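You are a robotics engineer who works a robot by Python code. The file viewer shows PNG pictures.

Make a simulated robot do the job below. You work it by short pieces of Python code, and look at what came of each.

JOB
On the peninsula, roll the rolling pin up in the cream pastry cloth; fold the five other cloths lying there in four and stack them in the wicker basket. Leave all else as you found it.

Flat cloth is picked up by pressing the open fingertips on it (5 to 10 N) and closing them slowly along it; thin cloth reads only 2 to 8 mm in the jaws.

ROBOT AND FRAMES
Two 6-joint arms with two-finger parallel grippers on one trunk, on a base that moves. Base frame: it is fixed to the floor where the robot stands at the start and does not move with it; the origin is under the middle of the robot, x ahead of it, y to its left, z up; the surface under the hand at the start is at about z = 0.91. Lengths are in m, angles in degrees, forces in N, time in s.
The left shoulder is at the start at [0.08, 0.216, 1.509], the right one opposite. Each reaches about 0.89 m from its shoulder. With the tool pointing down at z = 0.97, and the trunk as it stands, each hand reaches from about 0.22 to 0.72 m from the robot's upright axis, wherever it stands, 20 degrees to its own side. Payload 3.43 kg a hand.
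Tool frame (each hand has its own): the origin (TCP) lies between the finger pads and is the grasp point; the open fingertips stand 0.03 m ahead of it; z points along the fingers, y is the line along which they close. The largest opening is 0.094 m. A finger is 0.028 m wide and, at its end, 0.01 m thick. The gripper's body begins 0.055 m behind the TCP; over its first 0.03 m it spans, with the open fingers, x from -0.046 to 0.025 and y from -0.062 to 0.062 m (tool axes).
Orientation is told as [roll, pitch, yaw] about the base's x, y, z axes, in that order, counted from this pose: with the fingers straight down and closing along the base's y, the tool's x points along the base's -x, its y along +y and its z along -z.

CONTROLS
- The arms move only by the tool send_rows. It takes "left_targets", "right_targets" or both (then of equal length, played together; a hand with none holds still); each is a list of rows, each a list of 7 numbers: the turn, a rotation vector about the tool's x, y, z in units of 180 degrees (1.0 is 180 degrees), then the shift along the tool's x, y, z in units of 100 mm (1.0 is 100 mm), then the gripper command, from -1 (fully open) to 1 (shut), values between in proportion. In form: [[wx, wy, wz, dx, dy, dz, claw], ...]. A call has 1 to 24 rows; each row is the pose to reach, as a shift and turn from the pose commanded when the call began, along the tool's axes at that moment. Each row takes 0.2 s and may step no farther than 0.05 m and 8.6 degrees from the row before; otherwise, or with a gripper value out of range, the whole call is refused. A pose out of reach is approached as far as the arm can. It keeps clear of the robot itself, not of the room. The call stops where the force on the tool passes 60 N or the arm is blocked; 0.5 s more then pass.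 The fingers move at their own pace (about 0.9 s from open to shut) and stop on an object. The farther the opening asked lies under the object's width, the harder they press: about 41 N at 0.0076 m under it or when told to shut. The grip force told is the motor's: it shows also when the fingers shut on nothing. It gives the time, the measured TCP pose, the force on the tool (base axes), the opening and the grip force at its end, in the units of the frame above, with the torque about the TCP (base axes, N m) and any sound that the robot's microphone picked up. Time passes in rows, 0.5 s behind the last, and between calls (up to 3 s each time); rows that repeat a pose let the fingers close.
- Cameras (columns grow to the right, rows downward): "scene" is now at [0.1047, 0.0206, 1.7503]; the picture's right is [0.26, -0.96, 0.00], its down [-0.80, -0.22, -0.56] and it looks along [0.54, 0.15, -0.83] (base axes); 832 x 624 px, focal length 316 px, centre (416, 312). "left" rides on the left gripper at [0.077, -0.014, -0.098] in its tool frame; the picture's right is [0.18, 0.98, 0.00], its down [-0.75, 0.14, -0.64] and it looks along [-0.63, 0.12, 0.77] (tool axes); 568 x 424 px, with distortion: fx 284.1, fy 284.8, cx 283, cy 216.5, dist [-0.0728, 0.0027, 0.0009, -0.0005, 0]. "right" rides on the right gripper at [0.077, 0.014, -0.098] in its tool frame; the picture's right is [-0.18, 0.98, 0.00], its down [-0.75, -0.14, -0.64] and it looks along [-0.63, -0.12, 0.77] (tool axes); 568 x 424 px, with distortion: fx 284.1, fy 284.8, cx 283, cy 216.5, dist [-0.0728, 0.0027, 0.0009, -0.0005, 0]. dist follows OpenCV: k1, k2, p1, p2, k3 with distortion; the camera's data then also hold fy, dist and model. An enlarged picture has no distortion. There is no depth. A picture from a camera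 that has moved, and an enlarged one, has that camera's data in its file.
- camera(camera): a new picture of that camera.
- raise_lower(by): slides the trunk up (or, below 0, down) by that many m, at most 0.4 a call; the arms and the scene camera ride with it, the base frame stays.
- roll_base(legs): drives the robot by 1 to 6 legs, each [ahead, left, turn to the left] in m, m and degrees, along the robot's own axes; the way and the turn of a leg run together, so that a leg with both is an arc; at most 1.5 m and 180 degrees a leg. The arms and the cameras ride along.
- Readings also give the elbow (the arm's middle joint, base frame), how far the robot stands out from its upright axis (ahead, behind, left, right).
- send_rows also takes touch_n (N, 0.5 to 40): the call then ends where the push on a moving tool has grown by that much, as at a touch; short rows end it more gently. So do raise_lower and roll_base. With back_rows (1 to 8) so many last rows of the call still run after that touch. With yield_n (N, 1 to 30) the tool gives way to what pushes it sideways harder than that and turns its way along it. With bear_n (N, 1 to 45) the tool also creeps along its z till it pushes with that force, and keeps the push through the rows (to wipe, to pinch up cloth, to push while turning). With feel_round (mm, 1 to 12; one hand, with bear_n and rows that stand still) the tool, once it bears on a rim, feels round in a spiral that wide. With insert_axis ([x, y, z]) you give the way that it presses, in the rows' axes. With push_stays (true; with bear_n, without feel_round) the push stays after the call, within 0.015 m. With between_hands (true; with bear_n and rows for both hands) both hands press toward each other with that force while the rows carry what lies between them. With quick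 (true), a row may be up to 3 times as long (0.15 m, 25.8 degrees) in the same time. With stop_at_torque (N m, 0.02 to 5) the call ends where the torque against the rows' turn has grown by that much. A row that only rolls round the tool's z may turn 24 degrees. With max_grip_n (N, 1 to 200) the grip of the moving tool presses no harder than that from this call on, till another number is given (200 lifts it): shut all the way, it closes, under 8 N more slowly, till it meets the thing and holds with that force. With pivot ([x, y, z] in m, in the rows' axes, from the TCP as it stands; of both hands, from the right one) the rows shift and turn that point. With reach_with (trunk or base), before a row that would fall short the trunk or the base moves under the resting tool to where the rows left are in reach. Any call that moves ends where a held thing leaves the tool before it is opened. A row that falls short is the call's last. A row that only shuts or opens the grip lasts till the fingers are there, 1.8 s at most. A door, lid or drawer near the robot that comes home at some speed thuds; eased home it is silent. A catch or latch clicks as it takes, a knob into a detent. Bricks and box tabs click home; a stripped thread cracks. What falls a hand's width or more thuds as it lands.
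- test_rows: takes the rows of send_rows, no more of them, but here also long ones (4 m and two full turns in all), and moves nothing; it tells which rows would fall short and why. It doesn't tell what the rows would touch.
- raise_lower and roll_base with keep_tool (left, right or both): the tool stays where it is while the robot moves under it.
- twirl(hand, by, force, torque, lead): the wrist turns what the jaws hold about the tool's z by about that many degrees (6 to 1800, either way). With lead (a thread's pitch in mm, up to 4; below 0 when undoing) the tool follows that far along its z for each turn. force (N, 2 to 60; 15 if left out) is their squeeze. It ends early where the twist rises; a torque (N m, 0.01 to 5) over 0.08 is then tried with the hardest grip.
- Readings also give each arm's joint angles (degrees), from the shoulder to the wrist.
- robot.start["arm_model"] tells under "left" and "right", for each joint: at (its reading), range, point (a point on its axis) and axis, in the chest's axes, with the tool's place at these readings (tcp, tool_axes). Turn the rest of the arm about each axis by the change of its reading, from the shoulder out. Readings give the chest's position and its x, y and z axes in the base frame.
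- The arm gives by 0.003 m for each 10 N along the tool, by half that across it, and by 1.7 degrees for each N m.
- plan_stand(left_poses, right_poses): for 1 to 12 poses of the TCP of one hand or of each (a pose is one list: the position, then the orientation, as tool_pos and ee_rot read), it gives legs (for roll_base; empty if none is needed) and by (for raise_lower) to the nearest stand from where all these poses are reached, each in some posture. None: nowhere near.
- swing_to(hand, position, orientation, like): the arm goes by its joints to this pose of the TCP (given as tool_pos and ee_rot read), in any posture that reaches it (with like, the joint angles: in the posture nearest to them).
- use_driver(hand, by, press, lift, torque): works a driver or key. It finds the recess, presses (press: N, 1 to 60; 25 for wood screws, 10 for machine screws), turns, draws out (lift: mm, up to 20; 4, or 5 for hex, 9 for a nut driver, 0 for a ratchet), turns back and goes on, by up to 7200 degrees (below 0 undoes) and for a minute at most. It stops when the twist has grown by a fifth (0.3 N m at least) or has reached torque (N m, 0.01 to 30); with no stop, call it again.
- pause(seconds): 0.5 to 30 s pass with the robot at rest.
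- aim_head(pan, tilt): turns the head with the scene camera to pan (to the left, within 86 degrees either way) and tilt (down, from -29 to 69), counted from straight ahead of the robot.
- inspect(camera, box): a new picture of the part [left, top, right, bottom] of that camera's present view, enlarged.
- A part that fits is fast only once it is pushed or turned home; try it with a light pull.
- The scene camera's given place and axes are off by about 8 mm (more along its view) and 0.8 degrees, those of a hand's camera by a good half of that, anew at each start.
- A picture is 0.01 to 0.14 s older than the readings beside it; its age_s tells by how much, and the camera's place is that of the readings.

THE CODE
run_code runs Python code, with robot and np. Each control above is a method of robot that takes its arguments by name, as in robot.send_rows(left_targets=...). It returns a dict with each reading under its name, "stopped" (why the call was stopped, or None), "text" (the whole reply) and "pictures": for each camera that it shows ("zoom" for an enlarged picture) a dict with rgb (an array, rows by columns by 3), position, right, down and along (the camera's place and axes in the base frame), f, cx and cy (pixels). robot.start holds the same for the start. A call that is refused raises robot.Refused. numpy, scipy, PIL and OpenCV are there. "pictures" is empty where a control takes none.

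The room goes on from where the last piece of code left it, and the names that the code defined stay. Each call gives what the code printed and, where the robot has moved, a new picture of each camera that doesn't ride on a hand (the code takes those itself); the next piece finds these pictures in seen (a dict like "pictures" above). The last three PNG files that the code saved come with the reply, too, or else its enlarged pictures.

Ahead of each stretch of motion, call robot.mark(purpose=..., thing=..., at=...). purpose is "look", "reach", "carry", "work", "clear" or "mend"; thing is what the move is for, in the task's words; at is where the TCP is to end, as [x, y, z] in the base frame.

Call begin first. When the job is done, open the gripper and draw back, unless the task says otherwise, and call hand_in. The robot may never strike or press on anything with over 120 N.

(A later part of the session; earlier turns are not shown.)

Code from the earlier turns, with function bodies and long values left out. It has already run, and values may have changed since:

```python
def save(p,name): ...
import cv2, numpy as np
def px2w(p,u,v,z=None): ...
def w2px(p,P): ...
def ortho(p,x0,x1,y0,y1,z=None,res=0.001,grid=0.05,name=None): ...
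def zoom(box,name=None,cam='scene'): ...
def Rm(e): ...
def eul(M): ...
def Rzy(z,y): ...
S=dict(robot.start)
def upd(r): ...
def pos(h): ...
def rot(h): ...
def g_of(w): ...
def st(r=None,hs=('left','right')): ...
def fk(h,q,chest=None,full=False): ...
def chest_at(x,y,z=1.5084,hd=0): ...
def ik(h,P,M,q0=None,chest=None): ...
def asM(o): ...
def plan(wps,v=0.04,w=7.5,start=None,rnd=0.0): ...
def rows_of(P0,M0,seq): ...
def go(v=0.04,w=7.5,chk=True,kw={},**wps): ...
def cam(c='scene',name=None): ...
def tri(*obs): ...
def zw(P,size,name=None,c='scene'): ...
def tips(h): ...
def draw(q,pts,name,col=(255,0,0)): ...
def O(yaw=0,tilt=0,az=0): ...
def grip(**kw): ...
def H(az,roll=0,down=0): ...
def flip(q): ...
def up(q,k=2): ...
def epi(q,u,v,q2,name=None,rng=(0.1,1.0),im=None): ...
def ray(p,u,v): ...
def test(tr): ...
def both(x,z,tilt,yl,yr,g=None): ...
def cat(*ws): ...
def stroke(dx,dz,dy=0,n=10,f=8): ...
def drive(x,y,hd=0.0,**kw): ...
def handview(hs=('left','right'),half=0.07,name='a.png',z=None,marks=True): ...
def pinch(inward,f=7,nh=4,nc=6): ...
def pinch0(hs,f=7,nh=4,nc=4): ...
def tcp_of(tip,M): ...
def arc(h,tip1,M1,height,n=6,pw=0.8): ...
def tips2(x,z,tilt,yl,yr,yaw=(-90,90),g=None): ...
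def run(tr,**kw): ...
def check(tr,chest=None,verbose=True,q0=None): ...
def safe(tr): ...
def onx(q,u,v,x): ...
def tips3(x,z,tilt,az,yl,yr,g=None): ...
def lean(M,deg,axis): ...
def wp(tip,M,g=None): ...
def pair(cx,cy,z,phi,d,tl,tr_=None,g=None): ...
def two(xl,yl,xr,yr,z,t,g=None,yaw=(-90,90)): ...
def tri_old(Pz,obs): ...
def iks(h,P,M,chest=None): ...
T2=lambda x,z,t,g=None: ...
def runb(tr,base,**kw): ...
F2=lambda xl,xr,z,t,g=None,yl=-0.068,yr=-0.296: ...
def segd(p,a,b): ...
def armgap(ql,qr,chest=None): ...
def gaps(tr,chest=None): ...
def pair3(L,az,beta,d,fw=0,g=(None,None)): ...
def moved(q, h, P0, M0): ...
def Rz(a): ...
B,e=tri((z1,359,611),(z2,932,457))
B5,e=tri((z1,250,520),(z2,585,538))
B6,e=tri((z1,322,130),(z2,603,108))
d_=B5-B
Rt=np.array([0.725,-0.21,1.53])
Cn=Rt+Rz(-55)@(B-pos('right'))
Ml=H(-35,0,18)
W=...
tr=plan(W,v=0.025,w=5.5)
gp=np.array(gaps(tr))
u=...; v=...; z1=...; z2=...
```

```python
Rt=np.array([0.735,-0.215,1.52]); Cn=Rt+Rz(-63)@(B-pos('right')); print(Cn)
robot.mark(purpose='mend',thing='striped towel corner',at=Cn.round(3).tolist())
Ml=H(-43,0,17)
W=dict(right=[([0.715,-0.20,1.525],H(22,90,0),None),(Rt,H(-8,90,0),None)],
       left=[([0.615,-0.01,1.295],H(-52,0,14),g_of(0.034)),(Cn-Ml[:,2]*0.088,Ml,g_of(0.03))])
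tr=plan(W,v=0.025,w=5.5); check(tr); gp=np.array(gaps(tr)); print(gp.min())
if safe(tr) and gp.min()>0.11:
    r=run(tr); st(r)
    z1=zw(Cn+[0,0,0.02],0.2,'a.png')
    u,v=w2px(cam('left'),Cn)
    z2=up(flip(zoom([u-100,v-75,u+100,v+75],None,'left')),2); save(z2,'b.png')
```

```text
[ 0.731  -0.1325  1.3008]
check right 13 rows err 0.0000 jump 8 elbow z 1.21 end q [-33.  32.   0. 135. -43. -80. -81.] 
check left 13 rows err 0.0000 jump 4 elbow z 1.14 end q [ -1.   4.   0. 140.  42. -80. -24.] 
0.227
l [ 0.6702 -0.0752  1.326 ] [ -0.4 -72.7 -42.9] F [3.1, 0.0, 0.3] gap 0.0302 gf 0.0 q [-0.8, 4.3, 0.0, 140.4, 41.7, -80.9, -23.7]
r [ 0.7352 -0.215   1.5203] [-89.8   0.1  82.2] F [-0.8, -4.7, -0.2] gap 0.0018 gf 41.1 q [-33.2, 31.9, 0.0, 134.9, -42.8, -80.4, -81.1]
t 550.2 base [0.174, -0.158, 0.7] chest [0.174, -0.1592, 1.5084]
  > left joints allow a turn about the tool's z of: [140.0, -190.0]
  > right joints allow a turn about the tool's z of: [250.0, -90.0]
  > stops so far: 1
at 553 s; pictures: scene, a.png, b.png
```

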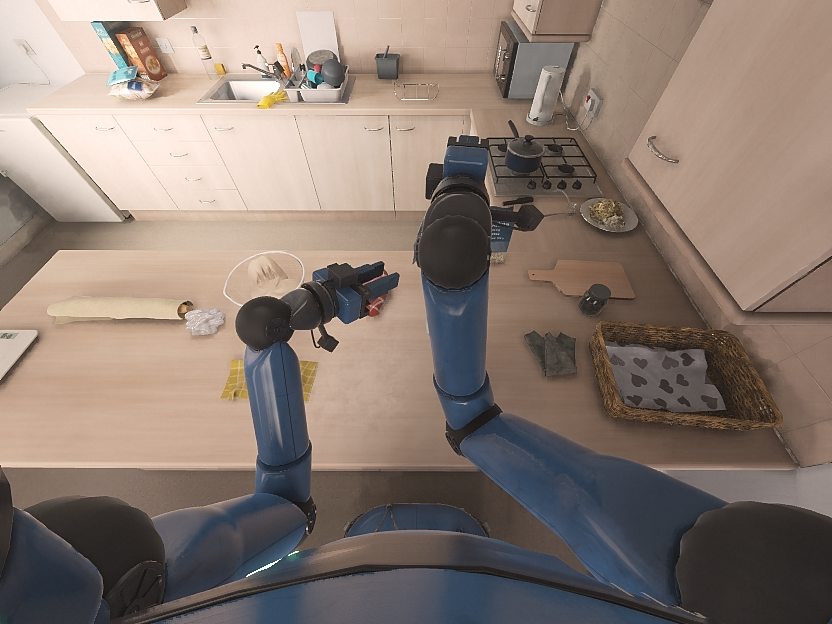

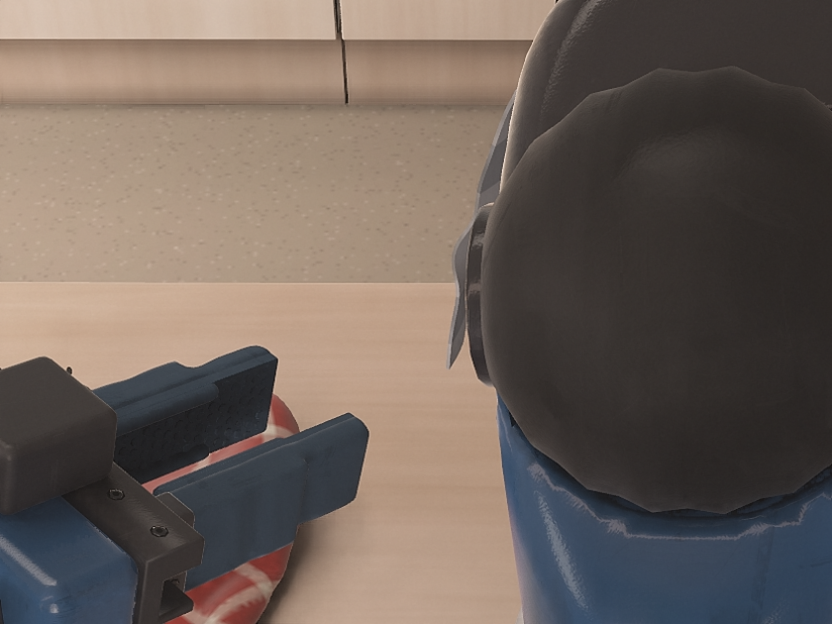

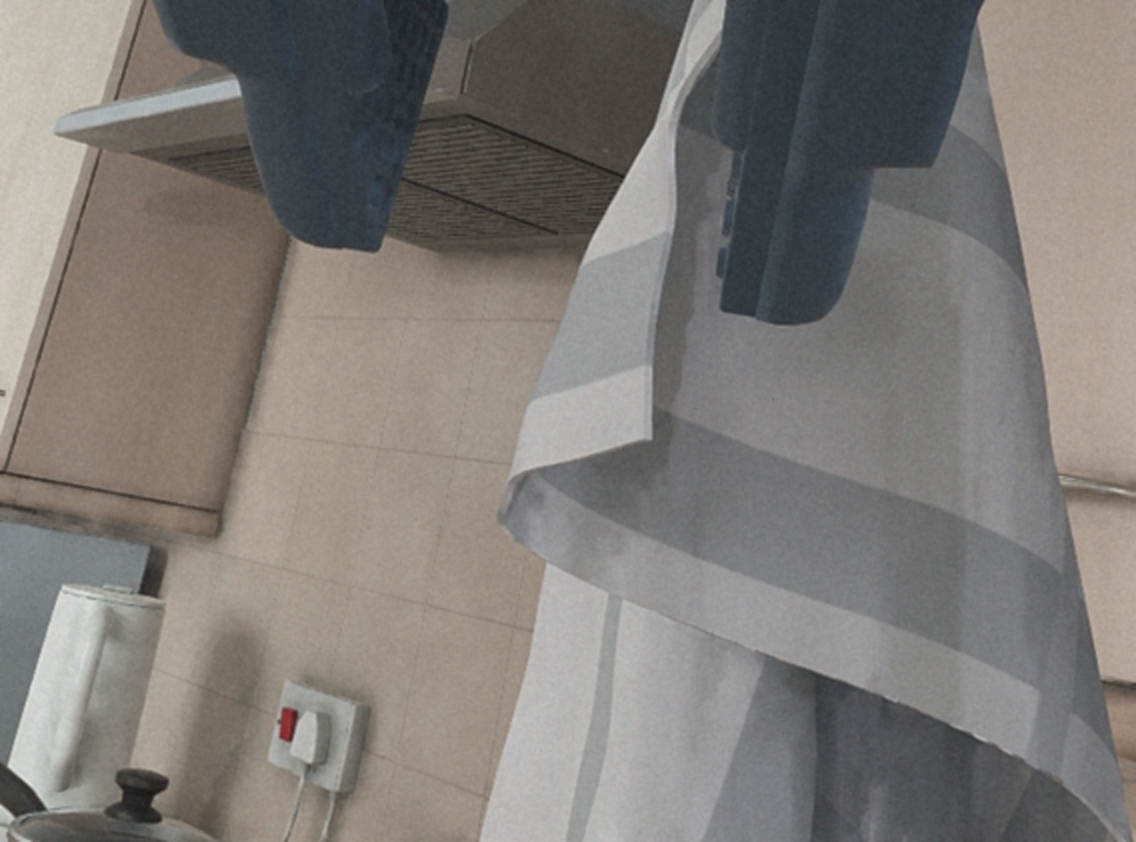

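```python
B,e=tri((z1,449,368),(z2,650,440)); print(B,e,rot('left').T@(B-pos('left')))
z1=zw(Cn+[0,0,0.02],0.2,'a.png')
z2=up(flip(zoom([u-100,v-75,u+100,v+75],None,'left')),2); save(z2,'b.png')
o,r_=ray(z2,512,478)
for t in np.arange(0.17,0.25,0.01):
    X=o+t*r_; print(round(np.linalg.norm(X-B),3),(rot('left').T@(X-B)).round(3))
```

```text
[ 0.7277 -0.1432  1.2992] [0.0013, 0.0013] [-0.0007 -0.01    0.0924]
0.04 [ 0.021  0.012 -0.033]
0.032 [ 0.017  0.013 -0.023]
0.024 [ 0.014  0.014 -0.014]
0.019 [ 0.01   0.015 -0.005]
0.018 [0.007 0.016 0.005]
0.022 [0.004 0.017 0.014]
0.029 [0.    0.018 0.024]
0.038 [-0.003  0.019  0.033]
at 558 s; pictures: a.png, b.png
```

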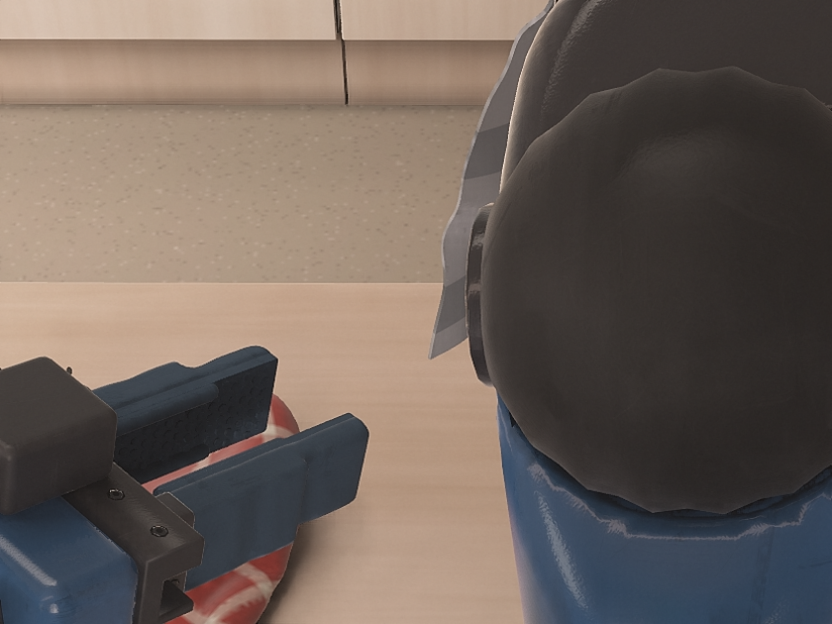

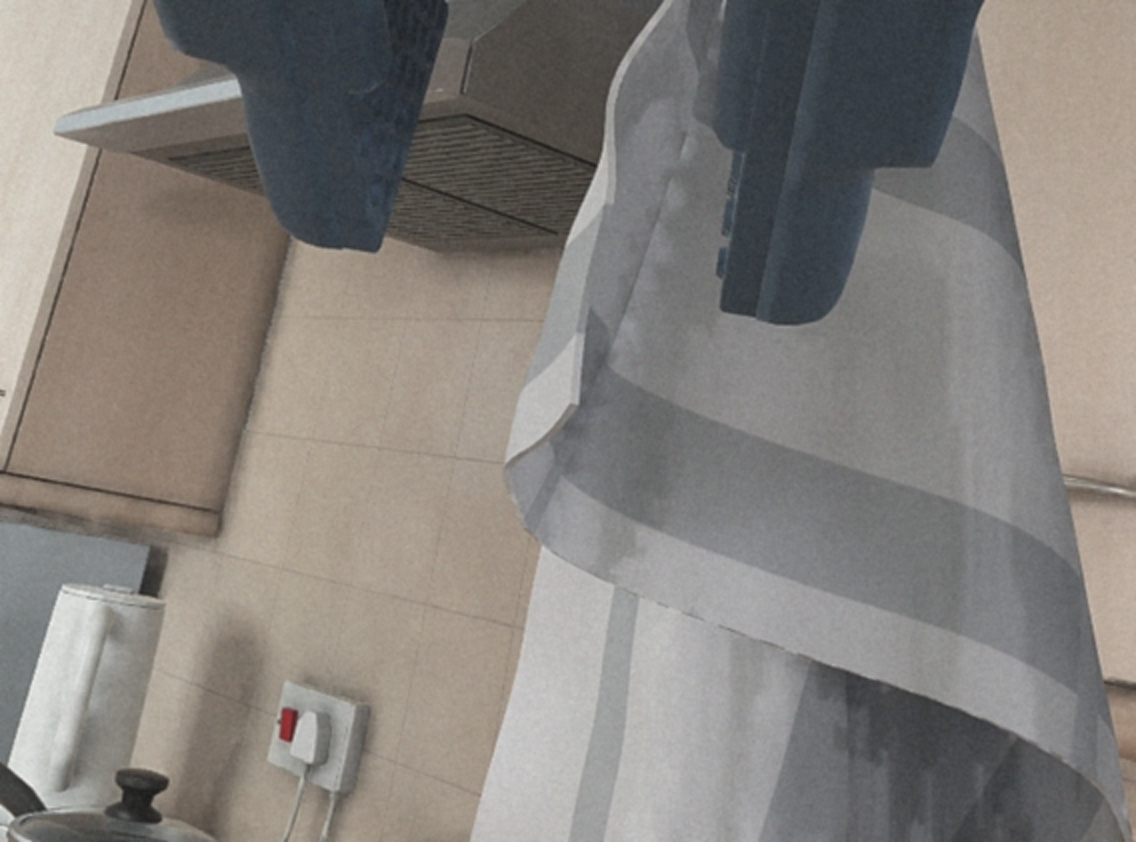

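```python
B2,e=tri((z1,431,359),(z2,578,404)); Ml=rot('left'); print(B2,e,Ml.T@(B2-pos('left')))
Bm=(B+B2)/2; loc=Ml.T@(Bm-pos('left'))
T=pos('left')+Ml@np.array([loc[0]-0.012,loc[1]+0.004,loc[2]-0.005])
r=go(left=[(T-Ml[:,2]*0.05,Ml,g_of(0.037)),(T,Ml,None)],v=0.022); st(r,['left'])
u,v=w2px(cam('left'),T+Ml[:,2]*0.025)
z2=up(flip(zoom([u-110,v-82,u+110,v+83],None,'left')),2); save(z2,'a.png')
z1=zw(T+[0,0,0.0],0.14,'b.png')
```

```text
[ 0.7321 -0.136   1.3008] [0.0005, 0.0005] [-0.0017 -0.0018  0.0903]
l [ 0.7309 -0.136   1.3126] [ -0.4 -72.7 -43. ] F [3.6, -0.6, 2.0] gap 0.0373 gf 0.1 q [-10.9, 11.1, 0.0, 127.5, 33.5, -72.3, -22.4]
t 559.8 base [0.1741, -0.158, 0.7] chest [0.1737, -0.1594, 1.5084]
  > left joints allow a turn about the tool's z of: [150.0, -190.0]
  > stops so far: 1
at 562 s; pictures: scene, a.png, b.png
```

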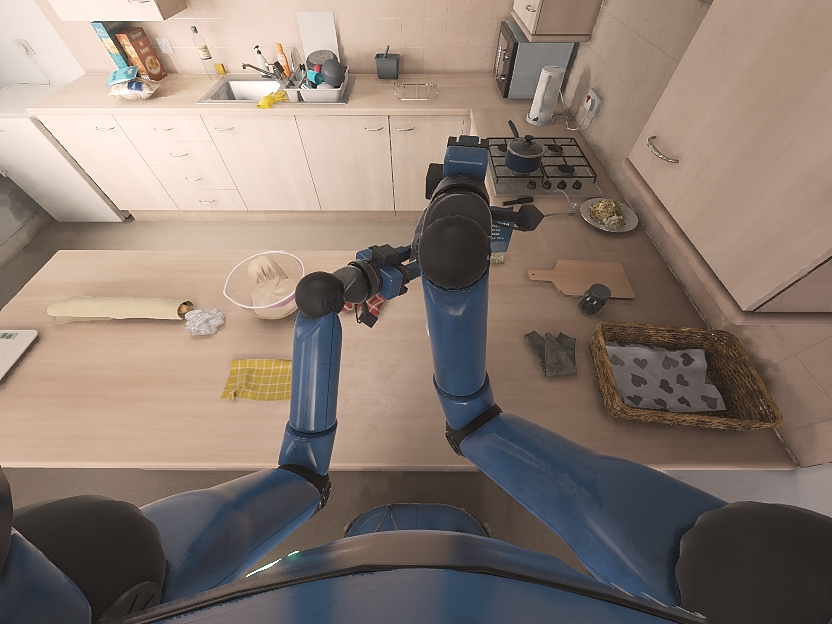

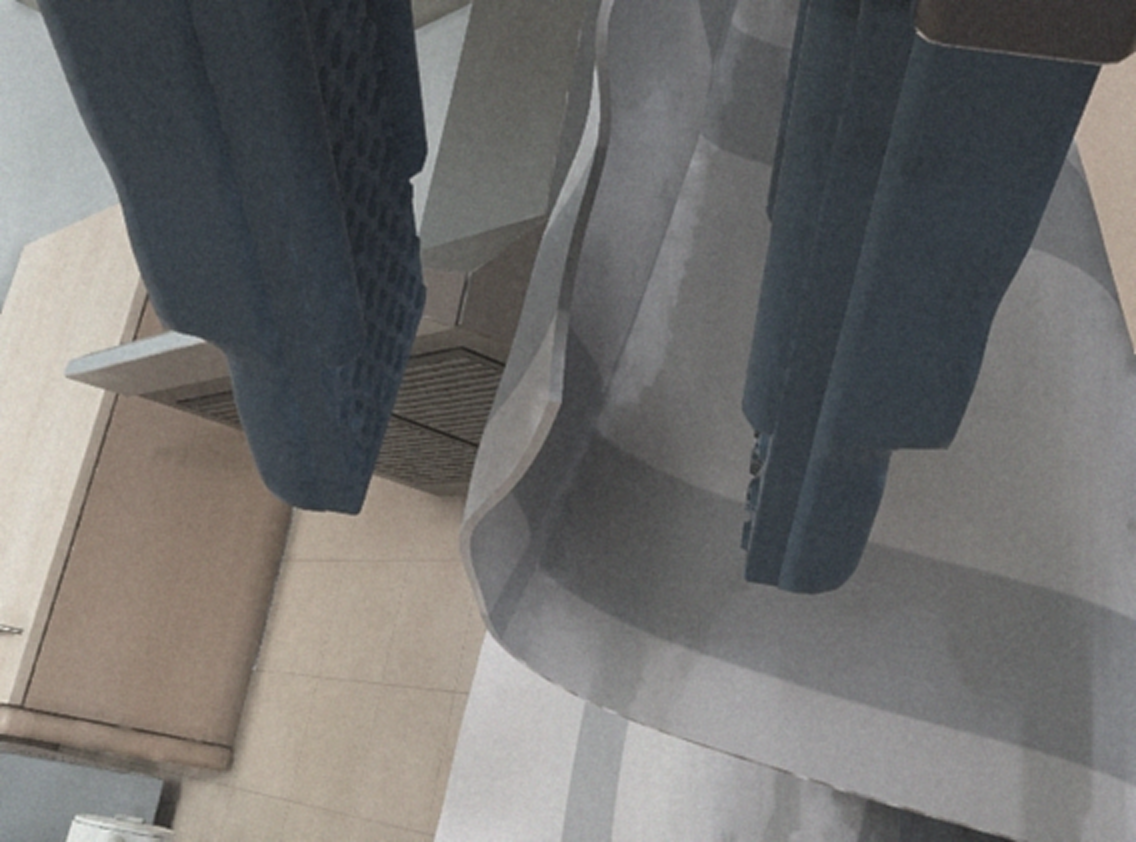

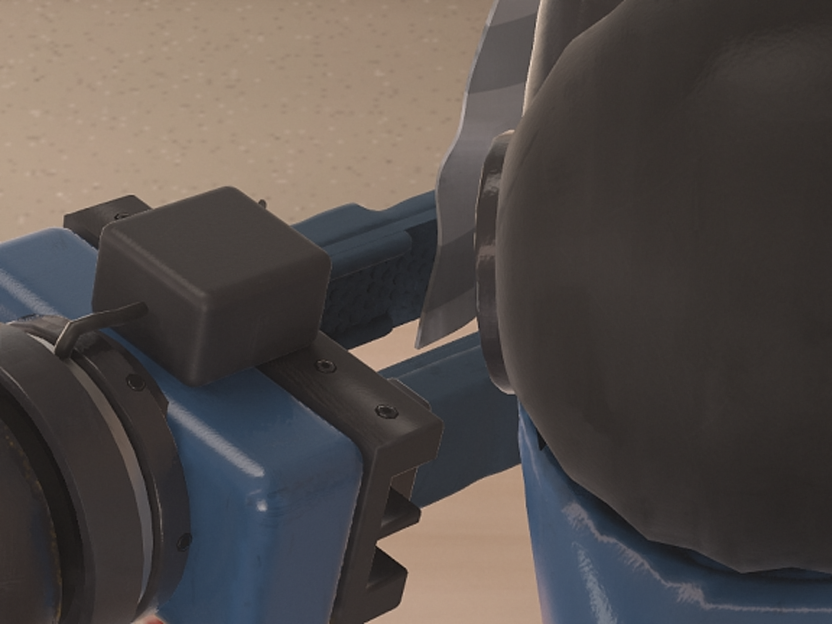

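```python
r=grip(left=1.0,kw=dict(max_grip_n=40)); st(r,['left'])
robot.mark(purpose='work',thing='striped towel',at=[0.835,-0.278,1.42])
yl,yr=-0.053,-0.277
T2=lambda x,z,t,g=None: tips2(x,z,t,yl,yr,g=g)
W=dict(left=[([0.755,-0.095,1.36],H(-28,-40,15),None),([0.79,-0.065,1.405],H(-12,-72,12),None),T2(0.86,1.41,80)['left']],
       right=[([0.76,-0.245,1.485],H(-4,90,4),None),([0.795,-0.268,1.445],H(0,90,8),None),T2(0.86,1.41,80)['right']])
tr=plan(W,v=0.03,w=7.5); check(tr); gp=np.array(gaps(tr)); print(gp.min())
print([round(float(np.linalg.norm(a[0]-b[0])),3) for a,b in zip(tr['left'],tr['right'])])
if S['left_grip_force']>20 and safe(tr) and gp.min()>0.11:
    r=run(tr); st(r)
    z1=zw([0.86,-0.165,1.2],0.5,'a.png')
```

```text
l [ 0.7309 -0.1353  1.3123] [ -0.4 -72.7 -42.9] F [3.0, -0.6, 0.1] gap 0.0056 gf 40.7 q [-10.9, 11.1, 0.0, 127.5, 33.5, -72.3, -22.4]
t 563.0 base [0.174, -0.1579, 0.7] chest [0.1735, -0.1592, 1.5084]
  > left_mean force: [3.42, -0.63, 1.82]
  > right_mean force: [-1.23, -4.79, -1.52]
  > left joints allow a turn about the tool's z of: [150.0, -190.0]
  > stops so far: 1
check left 14 rows err 0.0000 jump 5 elbow z 1.16 end q [-17.  27.   0. 121. -17. -69. -81.] 
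check right 14 rows err 0.0000 jump 2 elbow z 1.20 end q [-14.  25.   0. 124. -15. -70. -82.] 
0.209
[0.215, 0.208, 0.202, 0.198, 0.196, 0.195, 0.194, 0.194, 0.196, 0.201, 0.207, 0.212, 0.217, 0.224]
l [ 0.8303 -0.0537  1.4163] [ 80.2   0.3 -89.8] F [2.4, -2.9, 0.8] gap 0.0043 gf 41.0 q [-17.5, 26.7, 0.0, 121.5, -17.7, -69.3, -80.9]
r [ 0.8311 -0.2776  1.4146] [-80.3  -0.3  90. ] F [-0.9, -4.9, -1.6] gap 0.0018 gf 41.3 q [-13.4, 25.2, 0.0, 123.7, -15.1, -69.5, -81.8]
t 567.1 base [0.1741, -0.158, 0.7] chest [0.1736, -0.1594, 1.5084]
  > left joints allow a turn about the tool's z of: [90.0, -250.0]
  > right joints allow a turn about the tool's z of: [250.0, -90.0]
  > stops so far: 1
at 569 s; pictures: scene, a.png
```

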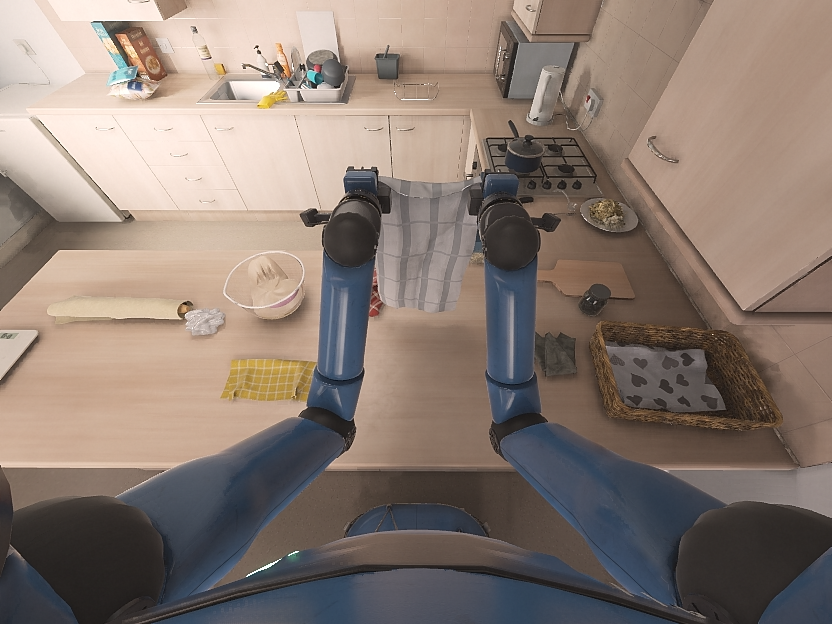

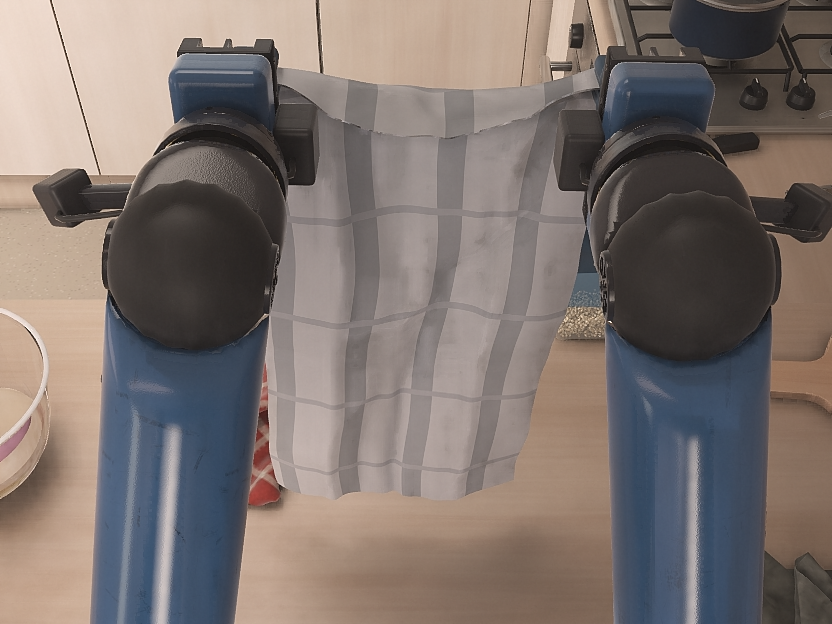

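```python
yl,yr=-0.052,-0.285
dr=plan(cat(T2(0.836,1.372,78),T2(0.697,1.243,63),T2(0.557,1.113,50)),v=0.022)
check(dr)
if safe(dr):
    robot.mark(purpose='work',thing='striped towel',at=[0.534,-0.285,1.132])
    r=run(dr); st(r)
    z1=zw([0.70,-0.168,0.93],0.42,'a.png'); ortho(z1,0.5,0.92,-0.38,0.04,res=0.0006,name='b.png')
```

```text
check left 21 rows err 0.0000 jump 3 elbow z 1.14 end q [-42. -28.   0. 142. -31. -74. -52.] 
check right 21 rows err 0.0000 jump 3 elbow z 1.14 end q [-35. -32.   0. 144. -29. -70. -54.] 
l [ 0.534  -0.0521  1.1324] [ 50.   -0.2 -90.2] F [1.9, -1.2, 1.2] gap 0.0041 gf 41.4 q [-41.6, -28.2, 0.0, 141.7, -31.0, -73.7, -51.6]
r [ 0.5334 -0.2859  1.1336] [-49.7   0.2  89.9] F [1.8, -2.1, -2.1] gap 0.0018 gf 40.9 q [-35.4, -31.8, 0.0, 143.9, -28.8, -71.2, -54.4]
t 575.0 base [0.174, -0.1579, 0.7] chest [0.1739, -0.1593, 1.5084]
  > left joints allow a turn about the tool's z of: [120.0, -220.0]
  > right joints allow a turn about the tool's z of: [220.0, -110.0]
  > stops so far: 1
at 576 s; pictures: scene, a.png, b.png
```

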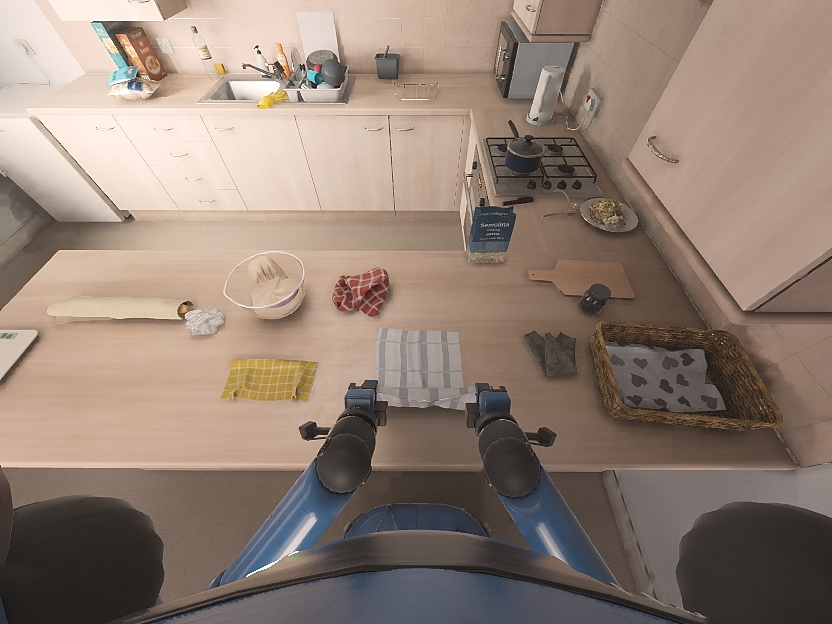

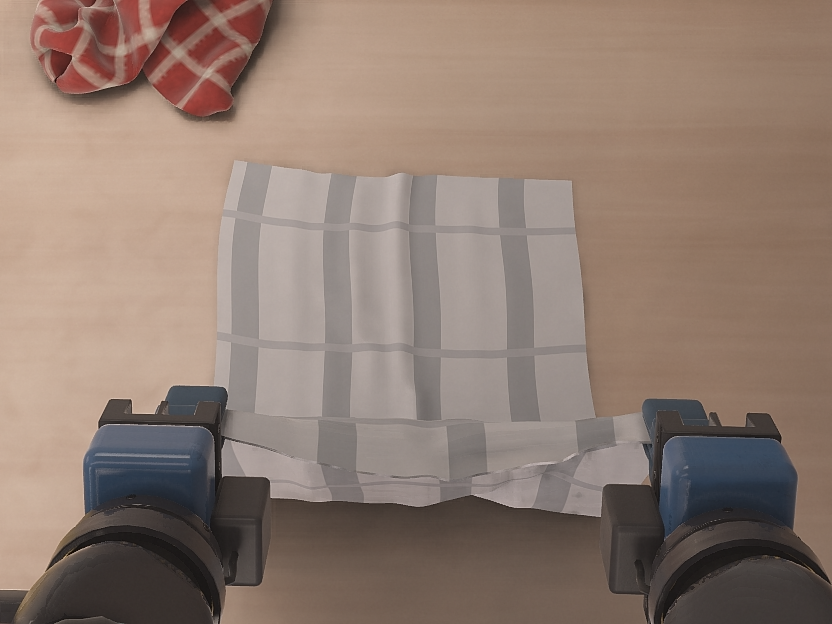

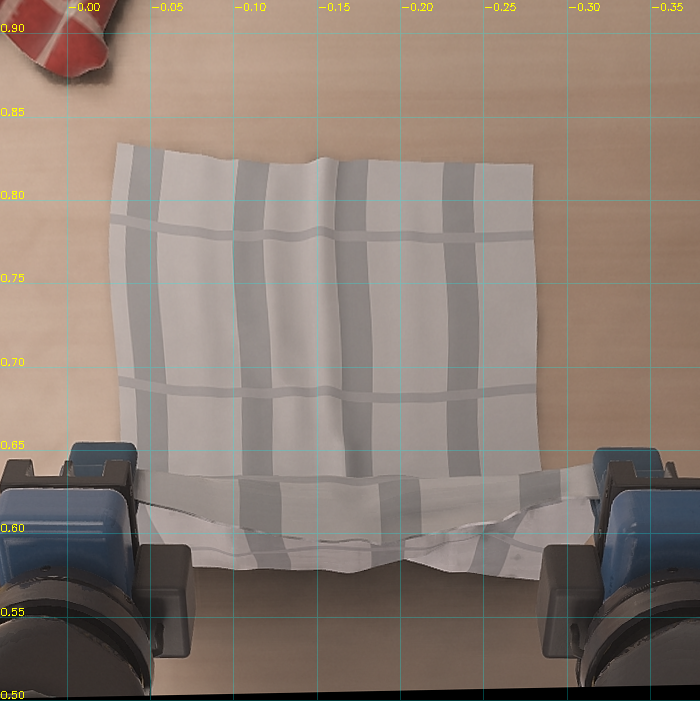

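```python
robot.mark(purpose='work',thing='striped towel',at=[0.771,-0.269,0.953])
F2=lambda xl,xr,z,t,g=None,yl=-0.035,yr=-0.269: two(xl,yl,xr,yr,z,t,g)
tr=plan(cat(F2(0.620,0.617,1.103,38,yl=-0.047,yr=-0.281),F2(0.690,0.684,1.068,25,yl=-0.041,yr=-0.275),F2(0.743,0.735,1.013,12),F2(0.772,0.763,0.96,3),F2(0.781,0.772,0.923,-3)),v=0.028)
check(tr)
if safe(tr):
    r=run(tr); st(r)
    z1=zw([0.70,-0.155,0.92],0.34,'a.png'); ortho(z1,0.52,0.88,-0.34,0.03,res=0.0006,name='b.png')
    handview(half=0.06,name='c.png')
```

```text
check left 14 rows err 0.0000 jump 12 elbow z 1.14 end q [-11.  36.   0.  47.   1. -85. -80.] 
check right 14 rows err 0.0000 jump 10 elbow z 1.14 end q [-10.  32.   0.  53.   1. -88. -79.] 
l [ 0.7819 -0.0347  0.9531] [ -3.1  -0.2 -90. ] F [0.7, -0.2, 0.3] gap 0.0038 gf 40.9 q [-10.6, 35.6, 0.0, 47.1, 0.7, -85.7, -80.5]
r [ 0.7735 -0.2684  0.9538] [ 2.9  0.  90.1] F [1.3, 1.3, -1.6] gap 0.0018 gf 40.9 q [-10.2, 32.0, 0.0, 53.4, 0.6, -88.3, -78.8]
t 579.2 base [0.174, -0.1579, 0.7] chest [0.1734, -0.1593, 1.5084]
  > left joints allow a turn about the tool's z of: [90.0, -250.0]
  > right joints allow a turn about the tool's z of: [250.0, -90.0]
  > stops so far: 1
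at 580 s; pictures: scene, a.png, b.png, c.png
```

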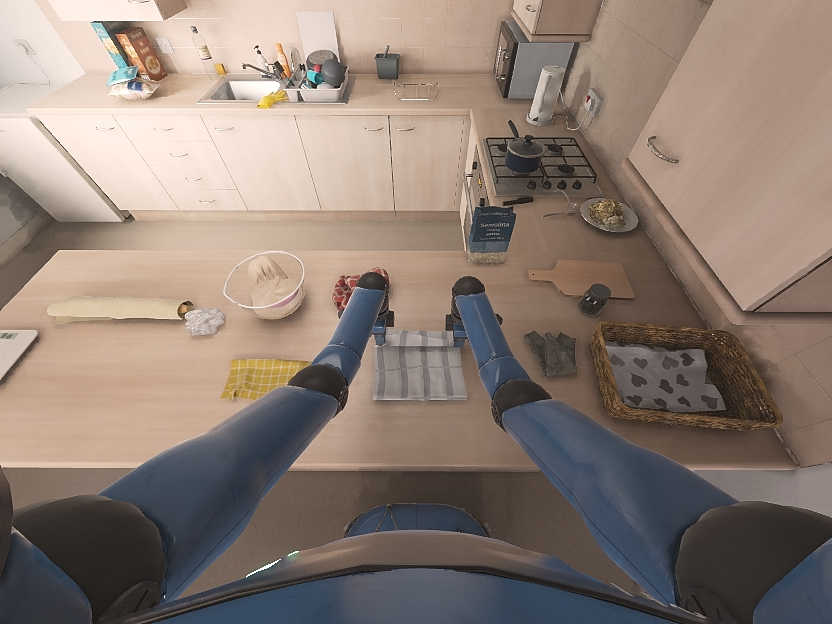

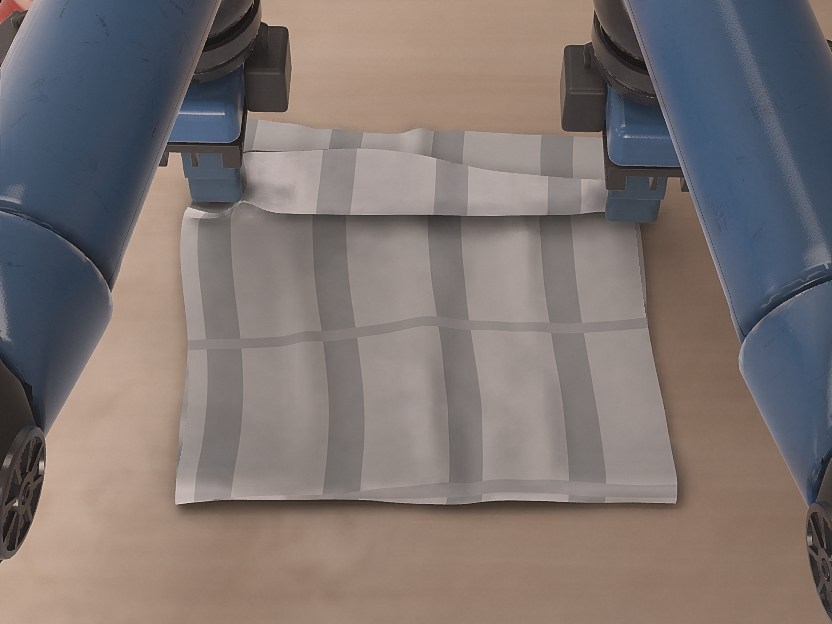

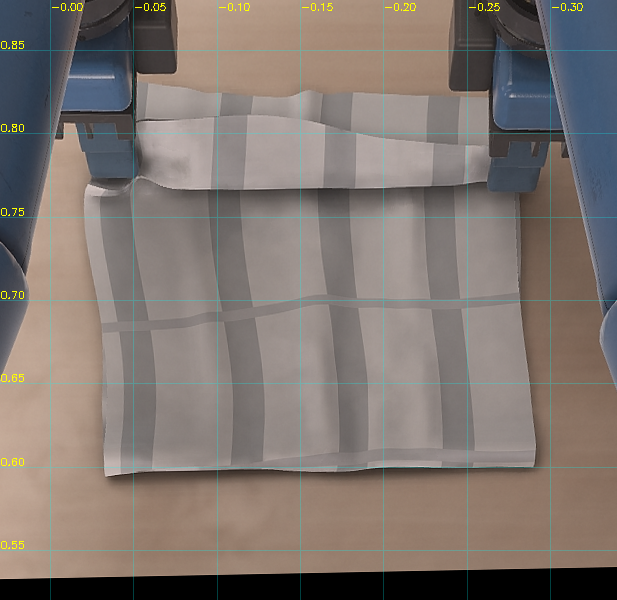

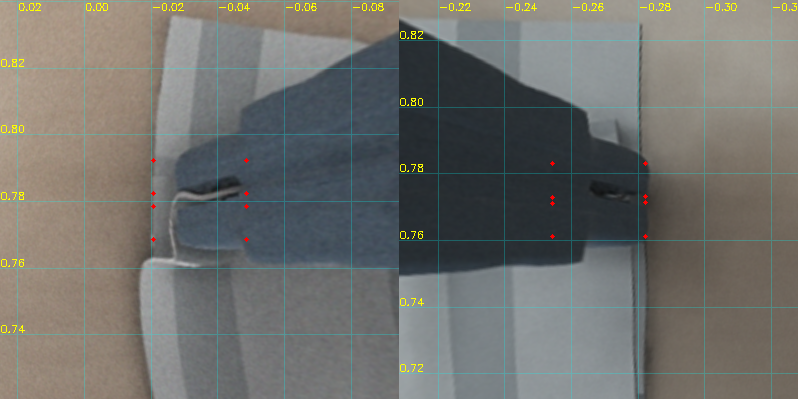

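```python
robot.mark(purpose='clear',thing='striped towel',at=[0.82,-0.269,0.99])
g=g_of(0.022)
tr=plan(cat(F2(0.788,0.779,0.923,-2,g),F2(0.796,0.787,0.923,1,g),F2(0.838,0.829,0.924,12,g),F2(0.843,0.834,0.962,20,g)),v=[0.01,0.005,0.014,0.03])
check(tr)
if safe(tr):
    r=run(tr); st(r)
    z1=zw([0.70,-0.155,0.92],0.34,'a.png'); ortho(z1,0.52,0.88,-0.34,0.03,res=0.0006,name='b.png')
    handview(half=0.08,name='c.png')
```

```text
check left 8 rows err 0.0000 jump 10 elbow z 1.21 end q [-11.  28.   0.  64.  -4. -73. -79.] 
check right 8 rows err 0.0000 jump 8 elbow z 1.20 end q [-11.  25.   0.  69.  -4. -75. -78.] 
l [ 0.833  -0.0352  0.9896] [ 19.9   0.3 -90. ] F [1.6, 0.2, 0.9] gap 0.0218 gf 0.0 q [-11.4, 28.0, 0.0, 64.6, -4.0, -73.0, -79.2]
r [ 0.8238 -0.2687  0.9901] [-19.8   0.   90.1] F [0.9, -0.8, -2.3] gap 0.0218 gf 0.0 q [-10.9, 25.2, 0.0, 69.1, -4.1, -75.0, -77.8]
t 581.8 base [0.174, -0.1579, 0.7] chest [0.1744, -0.1593, 1.5084]
  > left joints allow a turn about the tool's z of: [90.0, -250.0]
  > right joints allow a turn about the tool's z of: [250.0, -90.0]
  > stops so far: 1
at 582 s; pictures: scene, a.png, b.png, c.png
```

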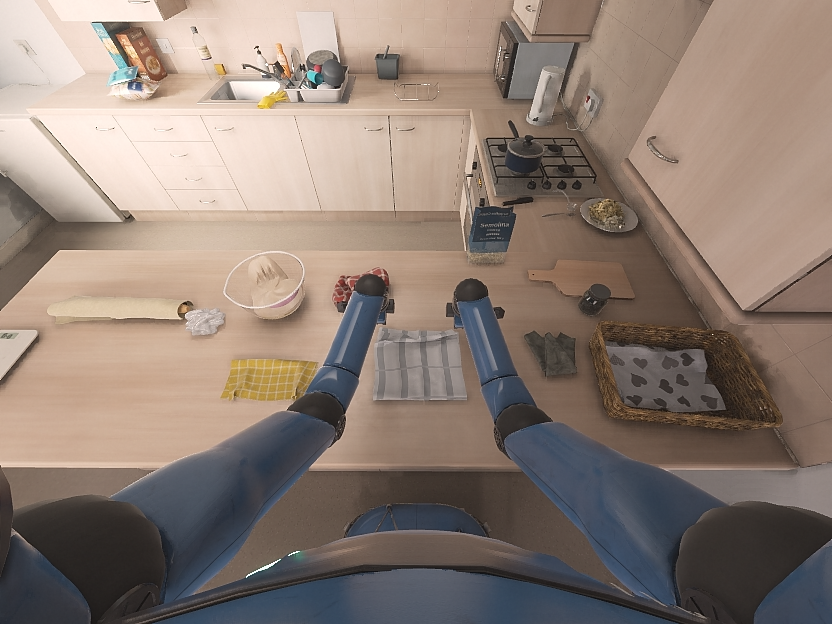

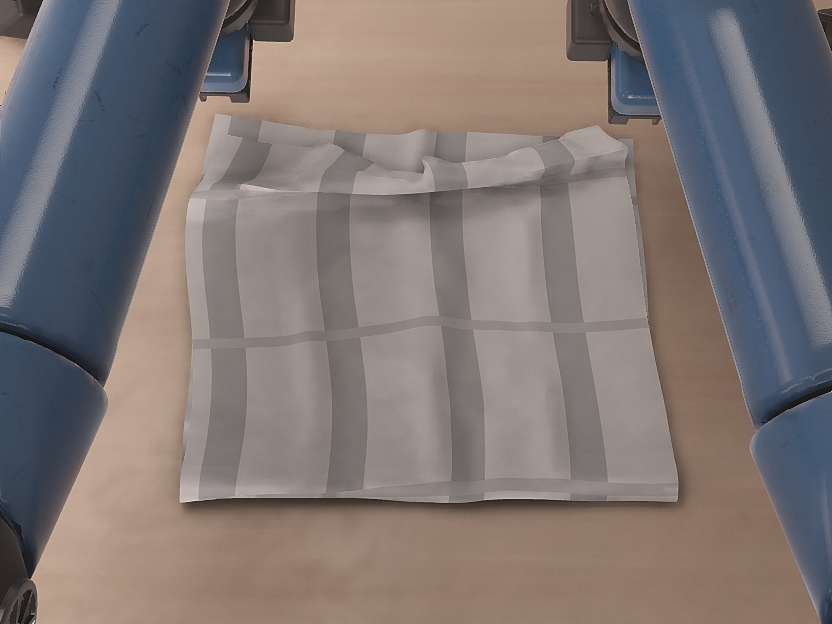

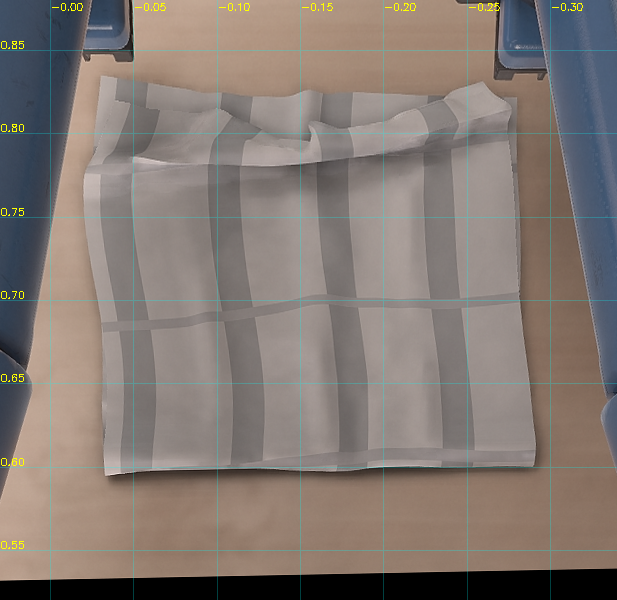

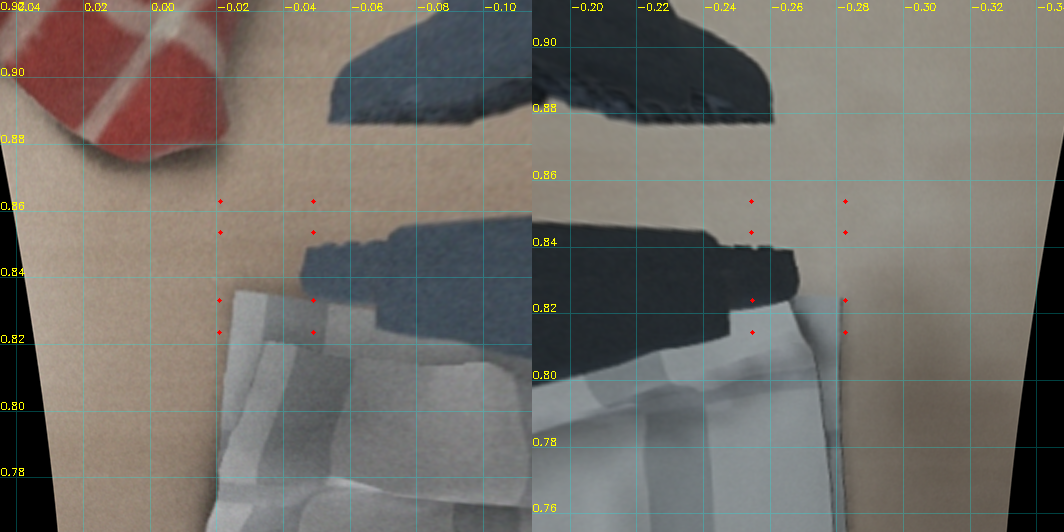

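```python
z1=zw([0.795,-0.155,0.92],0.16,'a.png')
out=[]
for h in ('left','right'):
    u,v=w2px(cam(h),[0.79,-0.152,0.92]); print(h,u,v)
    zz=zoom([max(u-110,0),max(v-82,0),min(u+110,567),min(v+83,423)],None,h); out.append(zz)
save(up(out[0]),'b.png'); save(up(out[1]),'c.png')
```

```text
left 180.94481229458162 271.25592943678333
right 375.7902660520524 268.19034384616094
at 582 s; pictures: a.png, b.png, c.png
```

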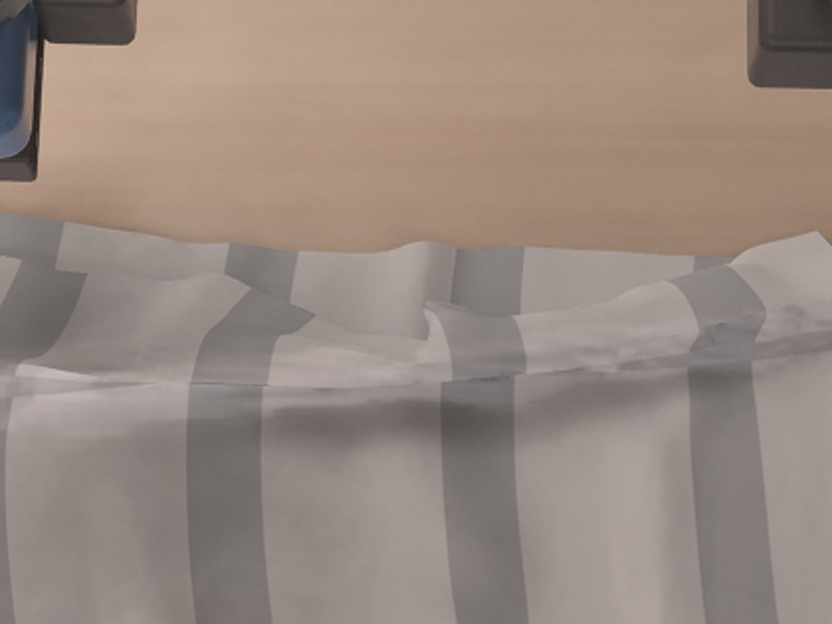

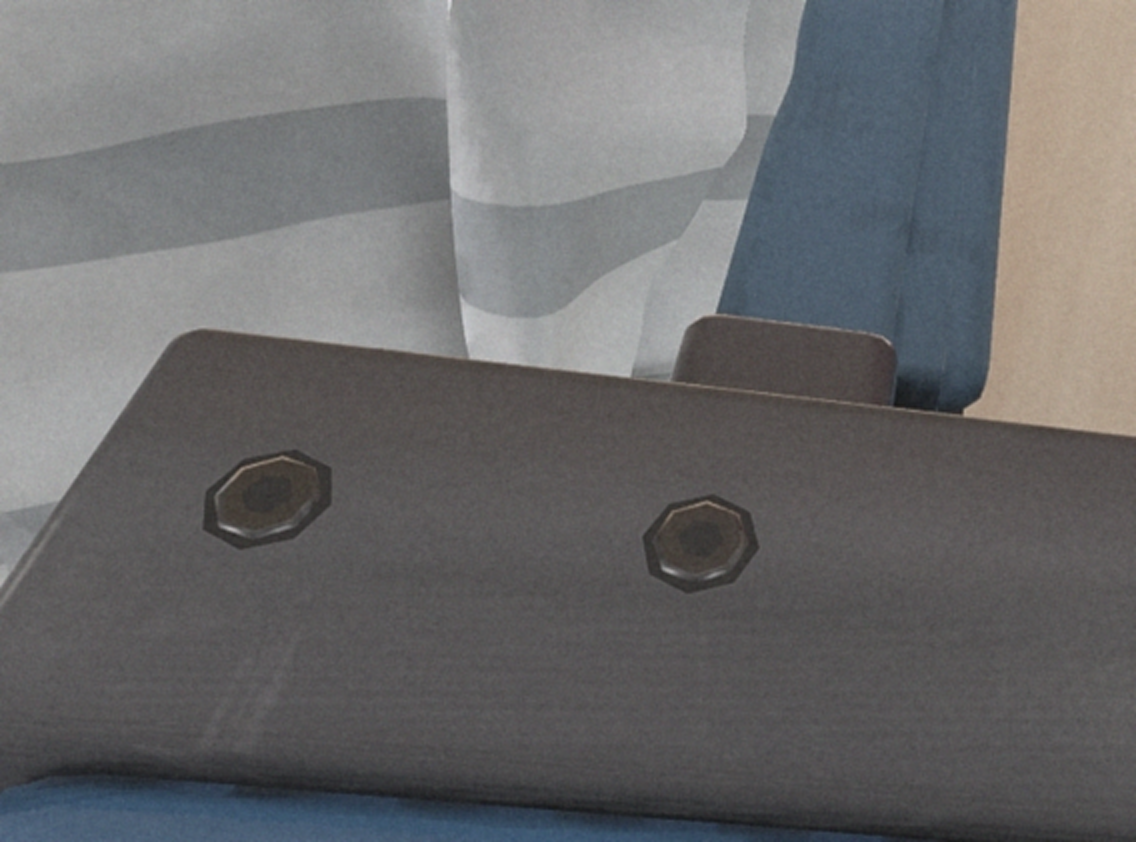

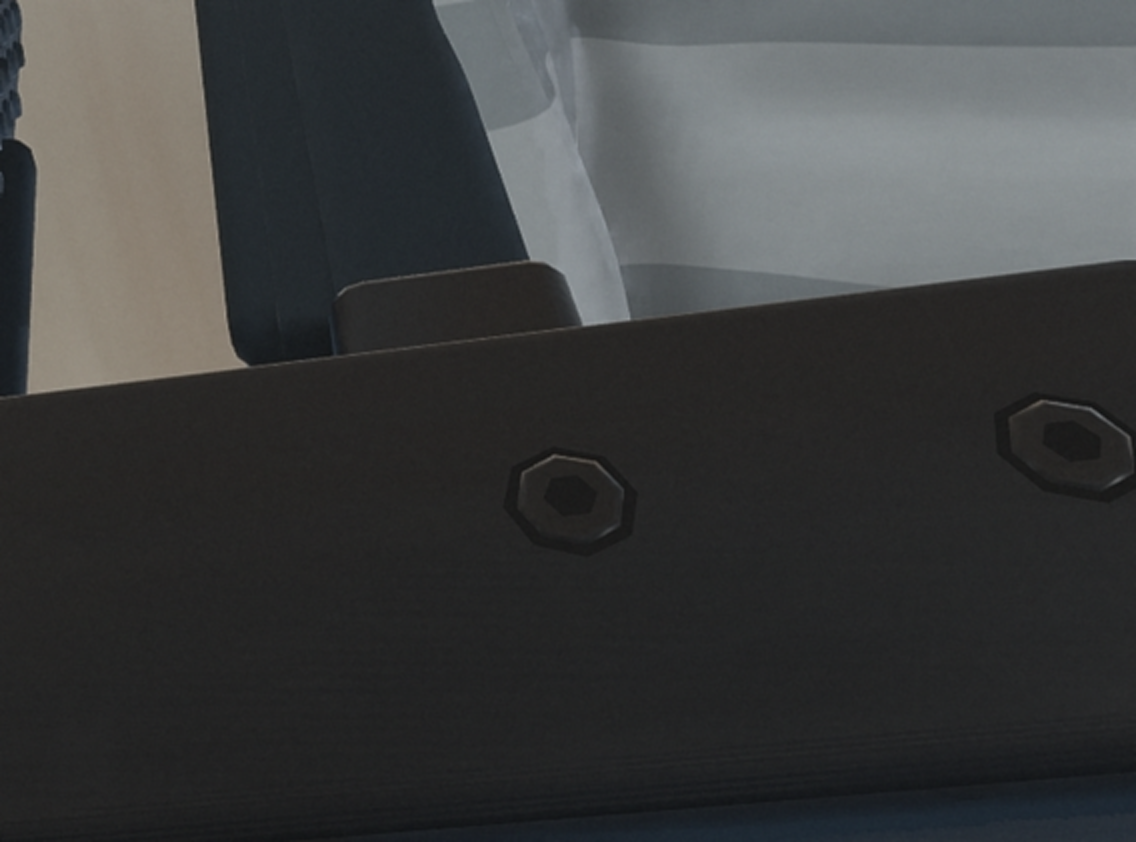

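```python
robot.mark(purpose='reach',thing='striped towel',at=[0.804,-0.151,0.945])
g=g_of(0.06)
W=dict(right=[wp([0.72,-0.255,0.985],O(55,18),g_of(0.04)),wp([0.64,-0.195,0.97],O(15,16),g),wp([0.625,-0.16,0.945],O(-2,16),g)],
       left=[wp([0.835,-0.06,0.975],O(-125,14),g_of(0.04)),wp([0.815,-0.125,0.965],O(-165,7),g),wp([0.808,-0.151,0.945],O(-182,4),g)])
W['right'][2]=wp([0.625,-0.16,0.945],O(2,16),g); W['left'][2]=wp([0.808,-0.151,0.945],O(-178,4),g)
tr=plan(W,v=0.04,w=8); check(tr); gp=np.array(gaps(tr)); print(gp)
if safe(tr) and gp.min()>0.1:
    r=run(tr); st(r)
    handview(half=0.075,name='a.png',z=0.913)
    save(up(cam('left')),'b.png')
```

```text
check right 13 rows err 0.0000 jump 10 elbow z 1.15 end q [-34.   2.   0.  99.  -9. -88.  33.] 
check left 13 rows err 0.0000 jump 7 elbow z 1.21 end q [ -22.   43.    0.   38.   -1.  -77. -157.] 
[0.228 0.224 0.223 0.22  0.218 0.203 0.189 0.175 0.162 0.149 0.137 0.122
 0.113]
l [ 0.8056 -0.1508  0.9753] [   0.2    4.  -178.1] F [1.4, -0.8, -0.5] gap 0.0598 gf 0.1 q [-22.1, 42.5, 0.0, 38.5, -1.4, -77.2, -156.8]
r [ 0.6166 -0.1594  0.9726] [ -0.5 -16.2   1.8] F [1.0, -0.5, -1.2] gap 0.0599 gf 0.0 q [-34.3, 2.2, 0.0, 98.3, -9.3, -87.3, 33.0]
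t 584.9 base [0.1741, -0.1579, 0.7] chest [0.1739, -0.1595, 1.5084]
  > left joints allow a turn about the tool's z of: [10.0, -320.0]
  > right joints allow a turn about the tool's z of: [140.0, -200.0]
  > stops so far: 1
at 585 s; pictures: scene, a.png, b.png
```

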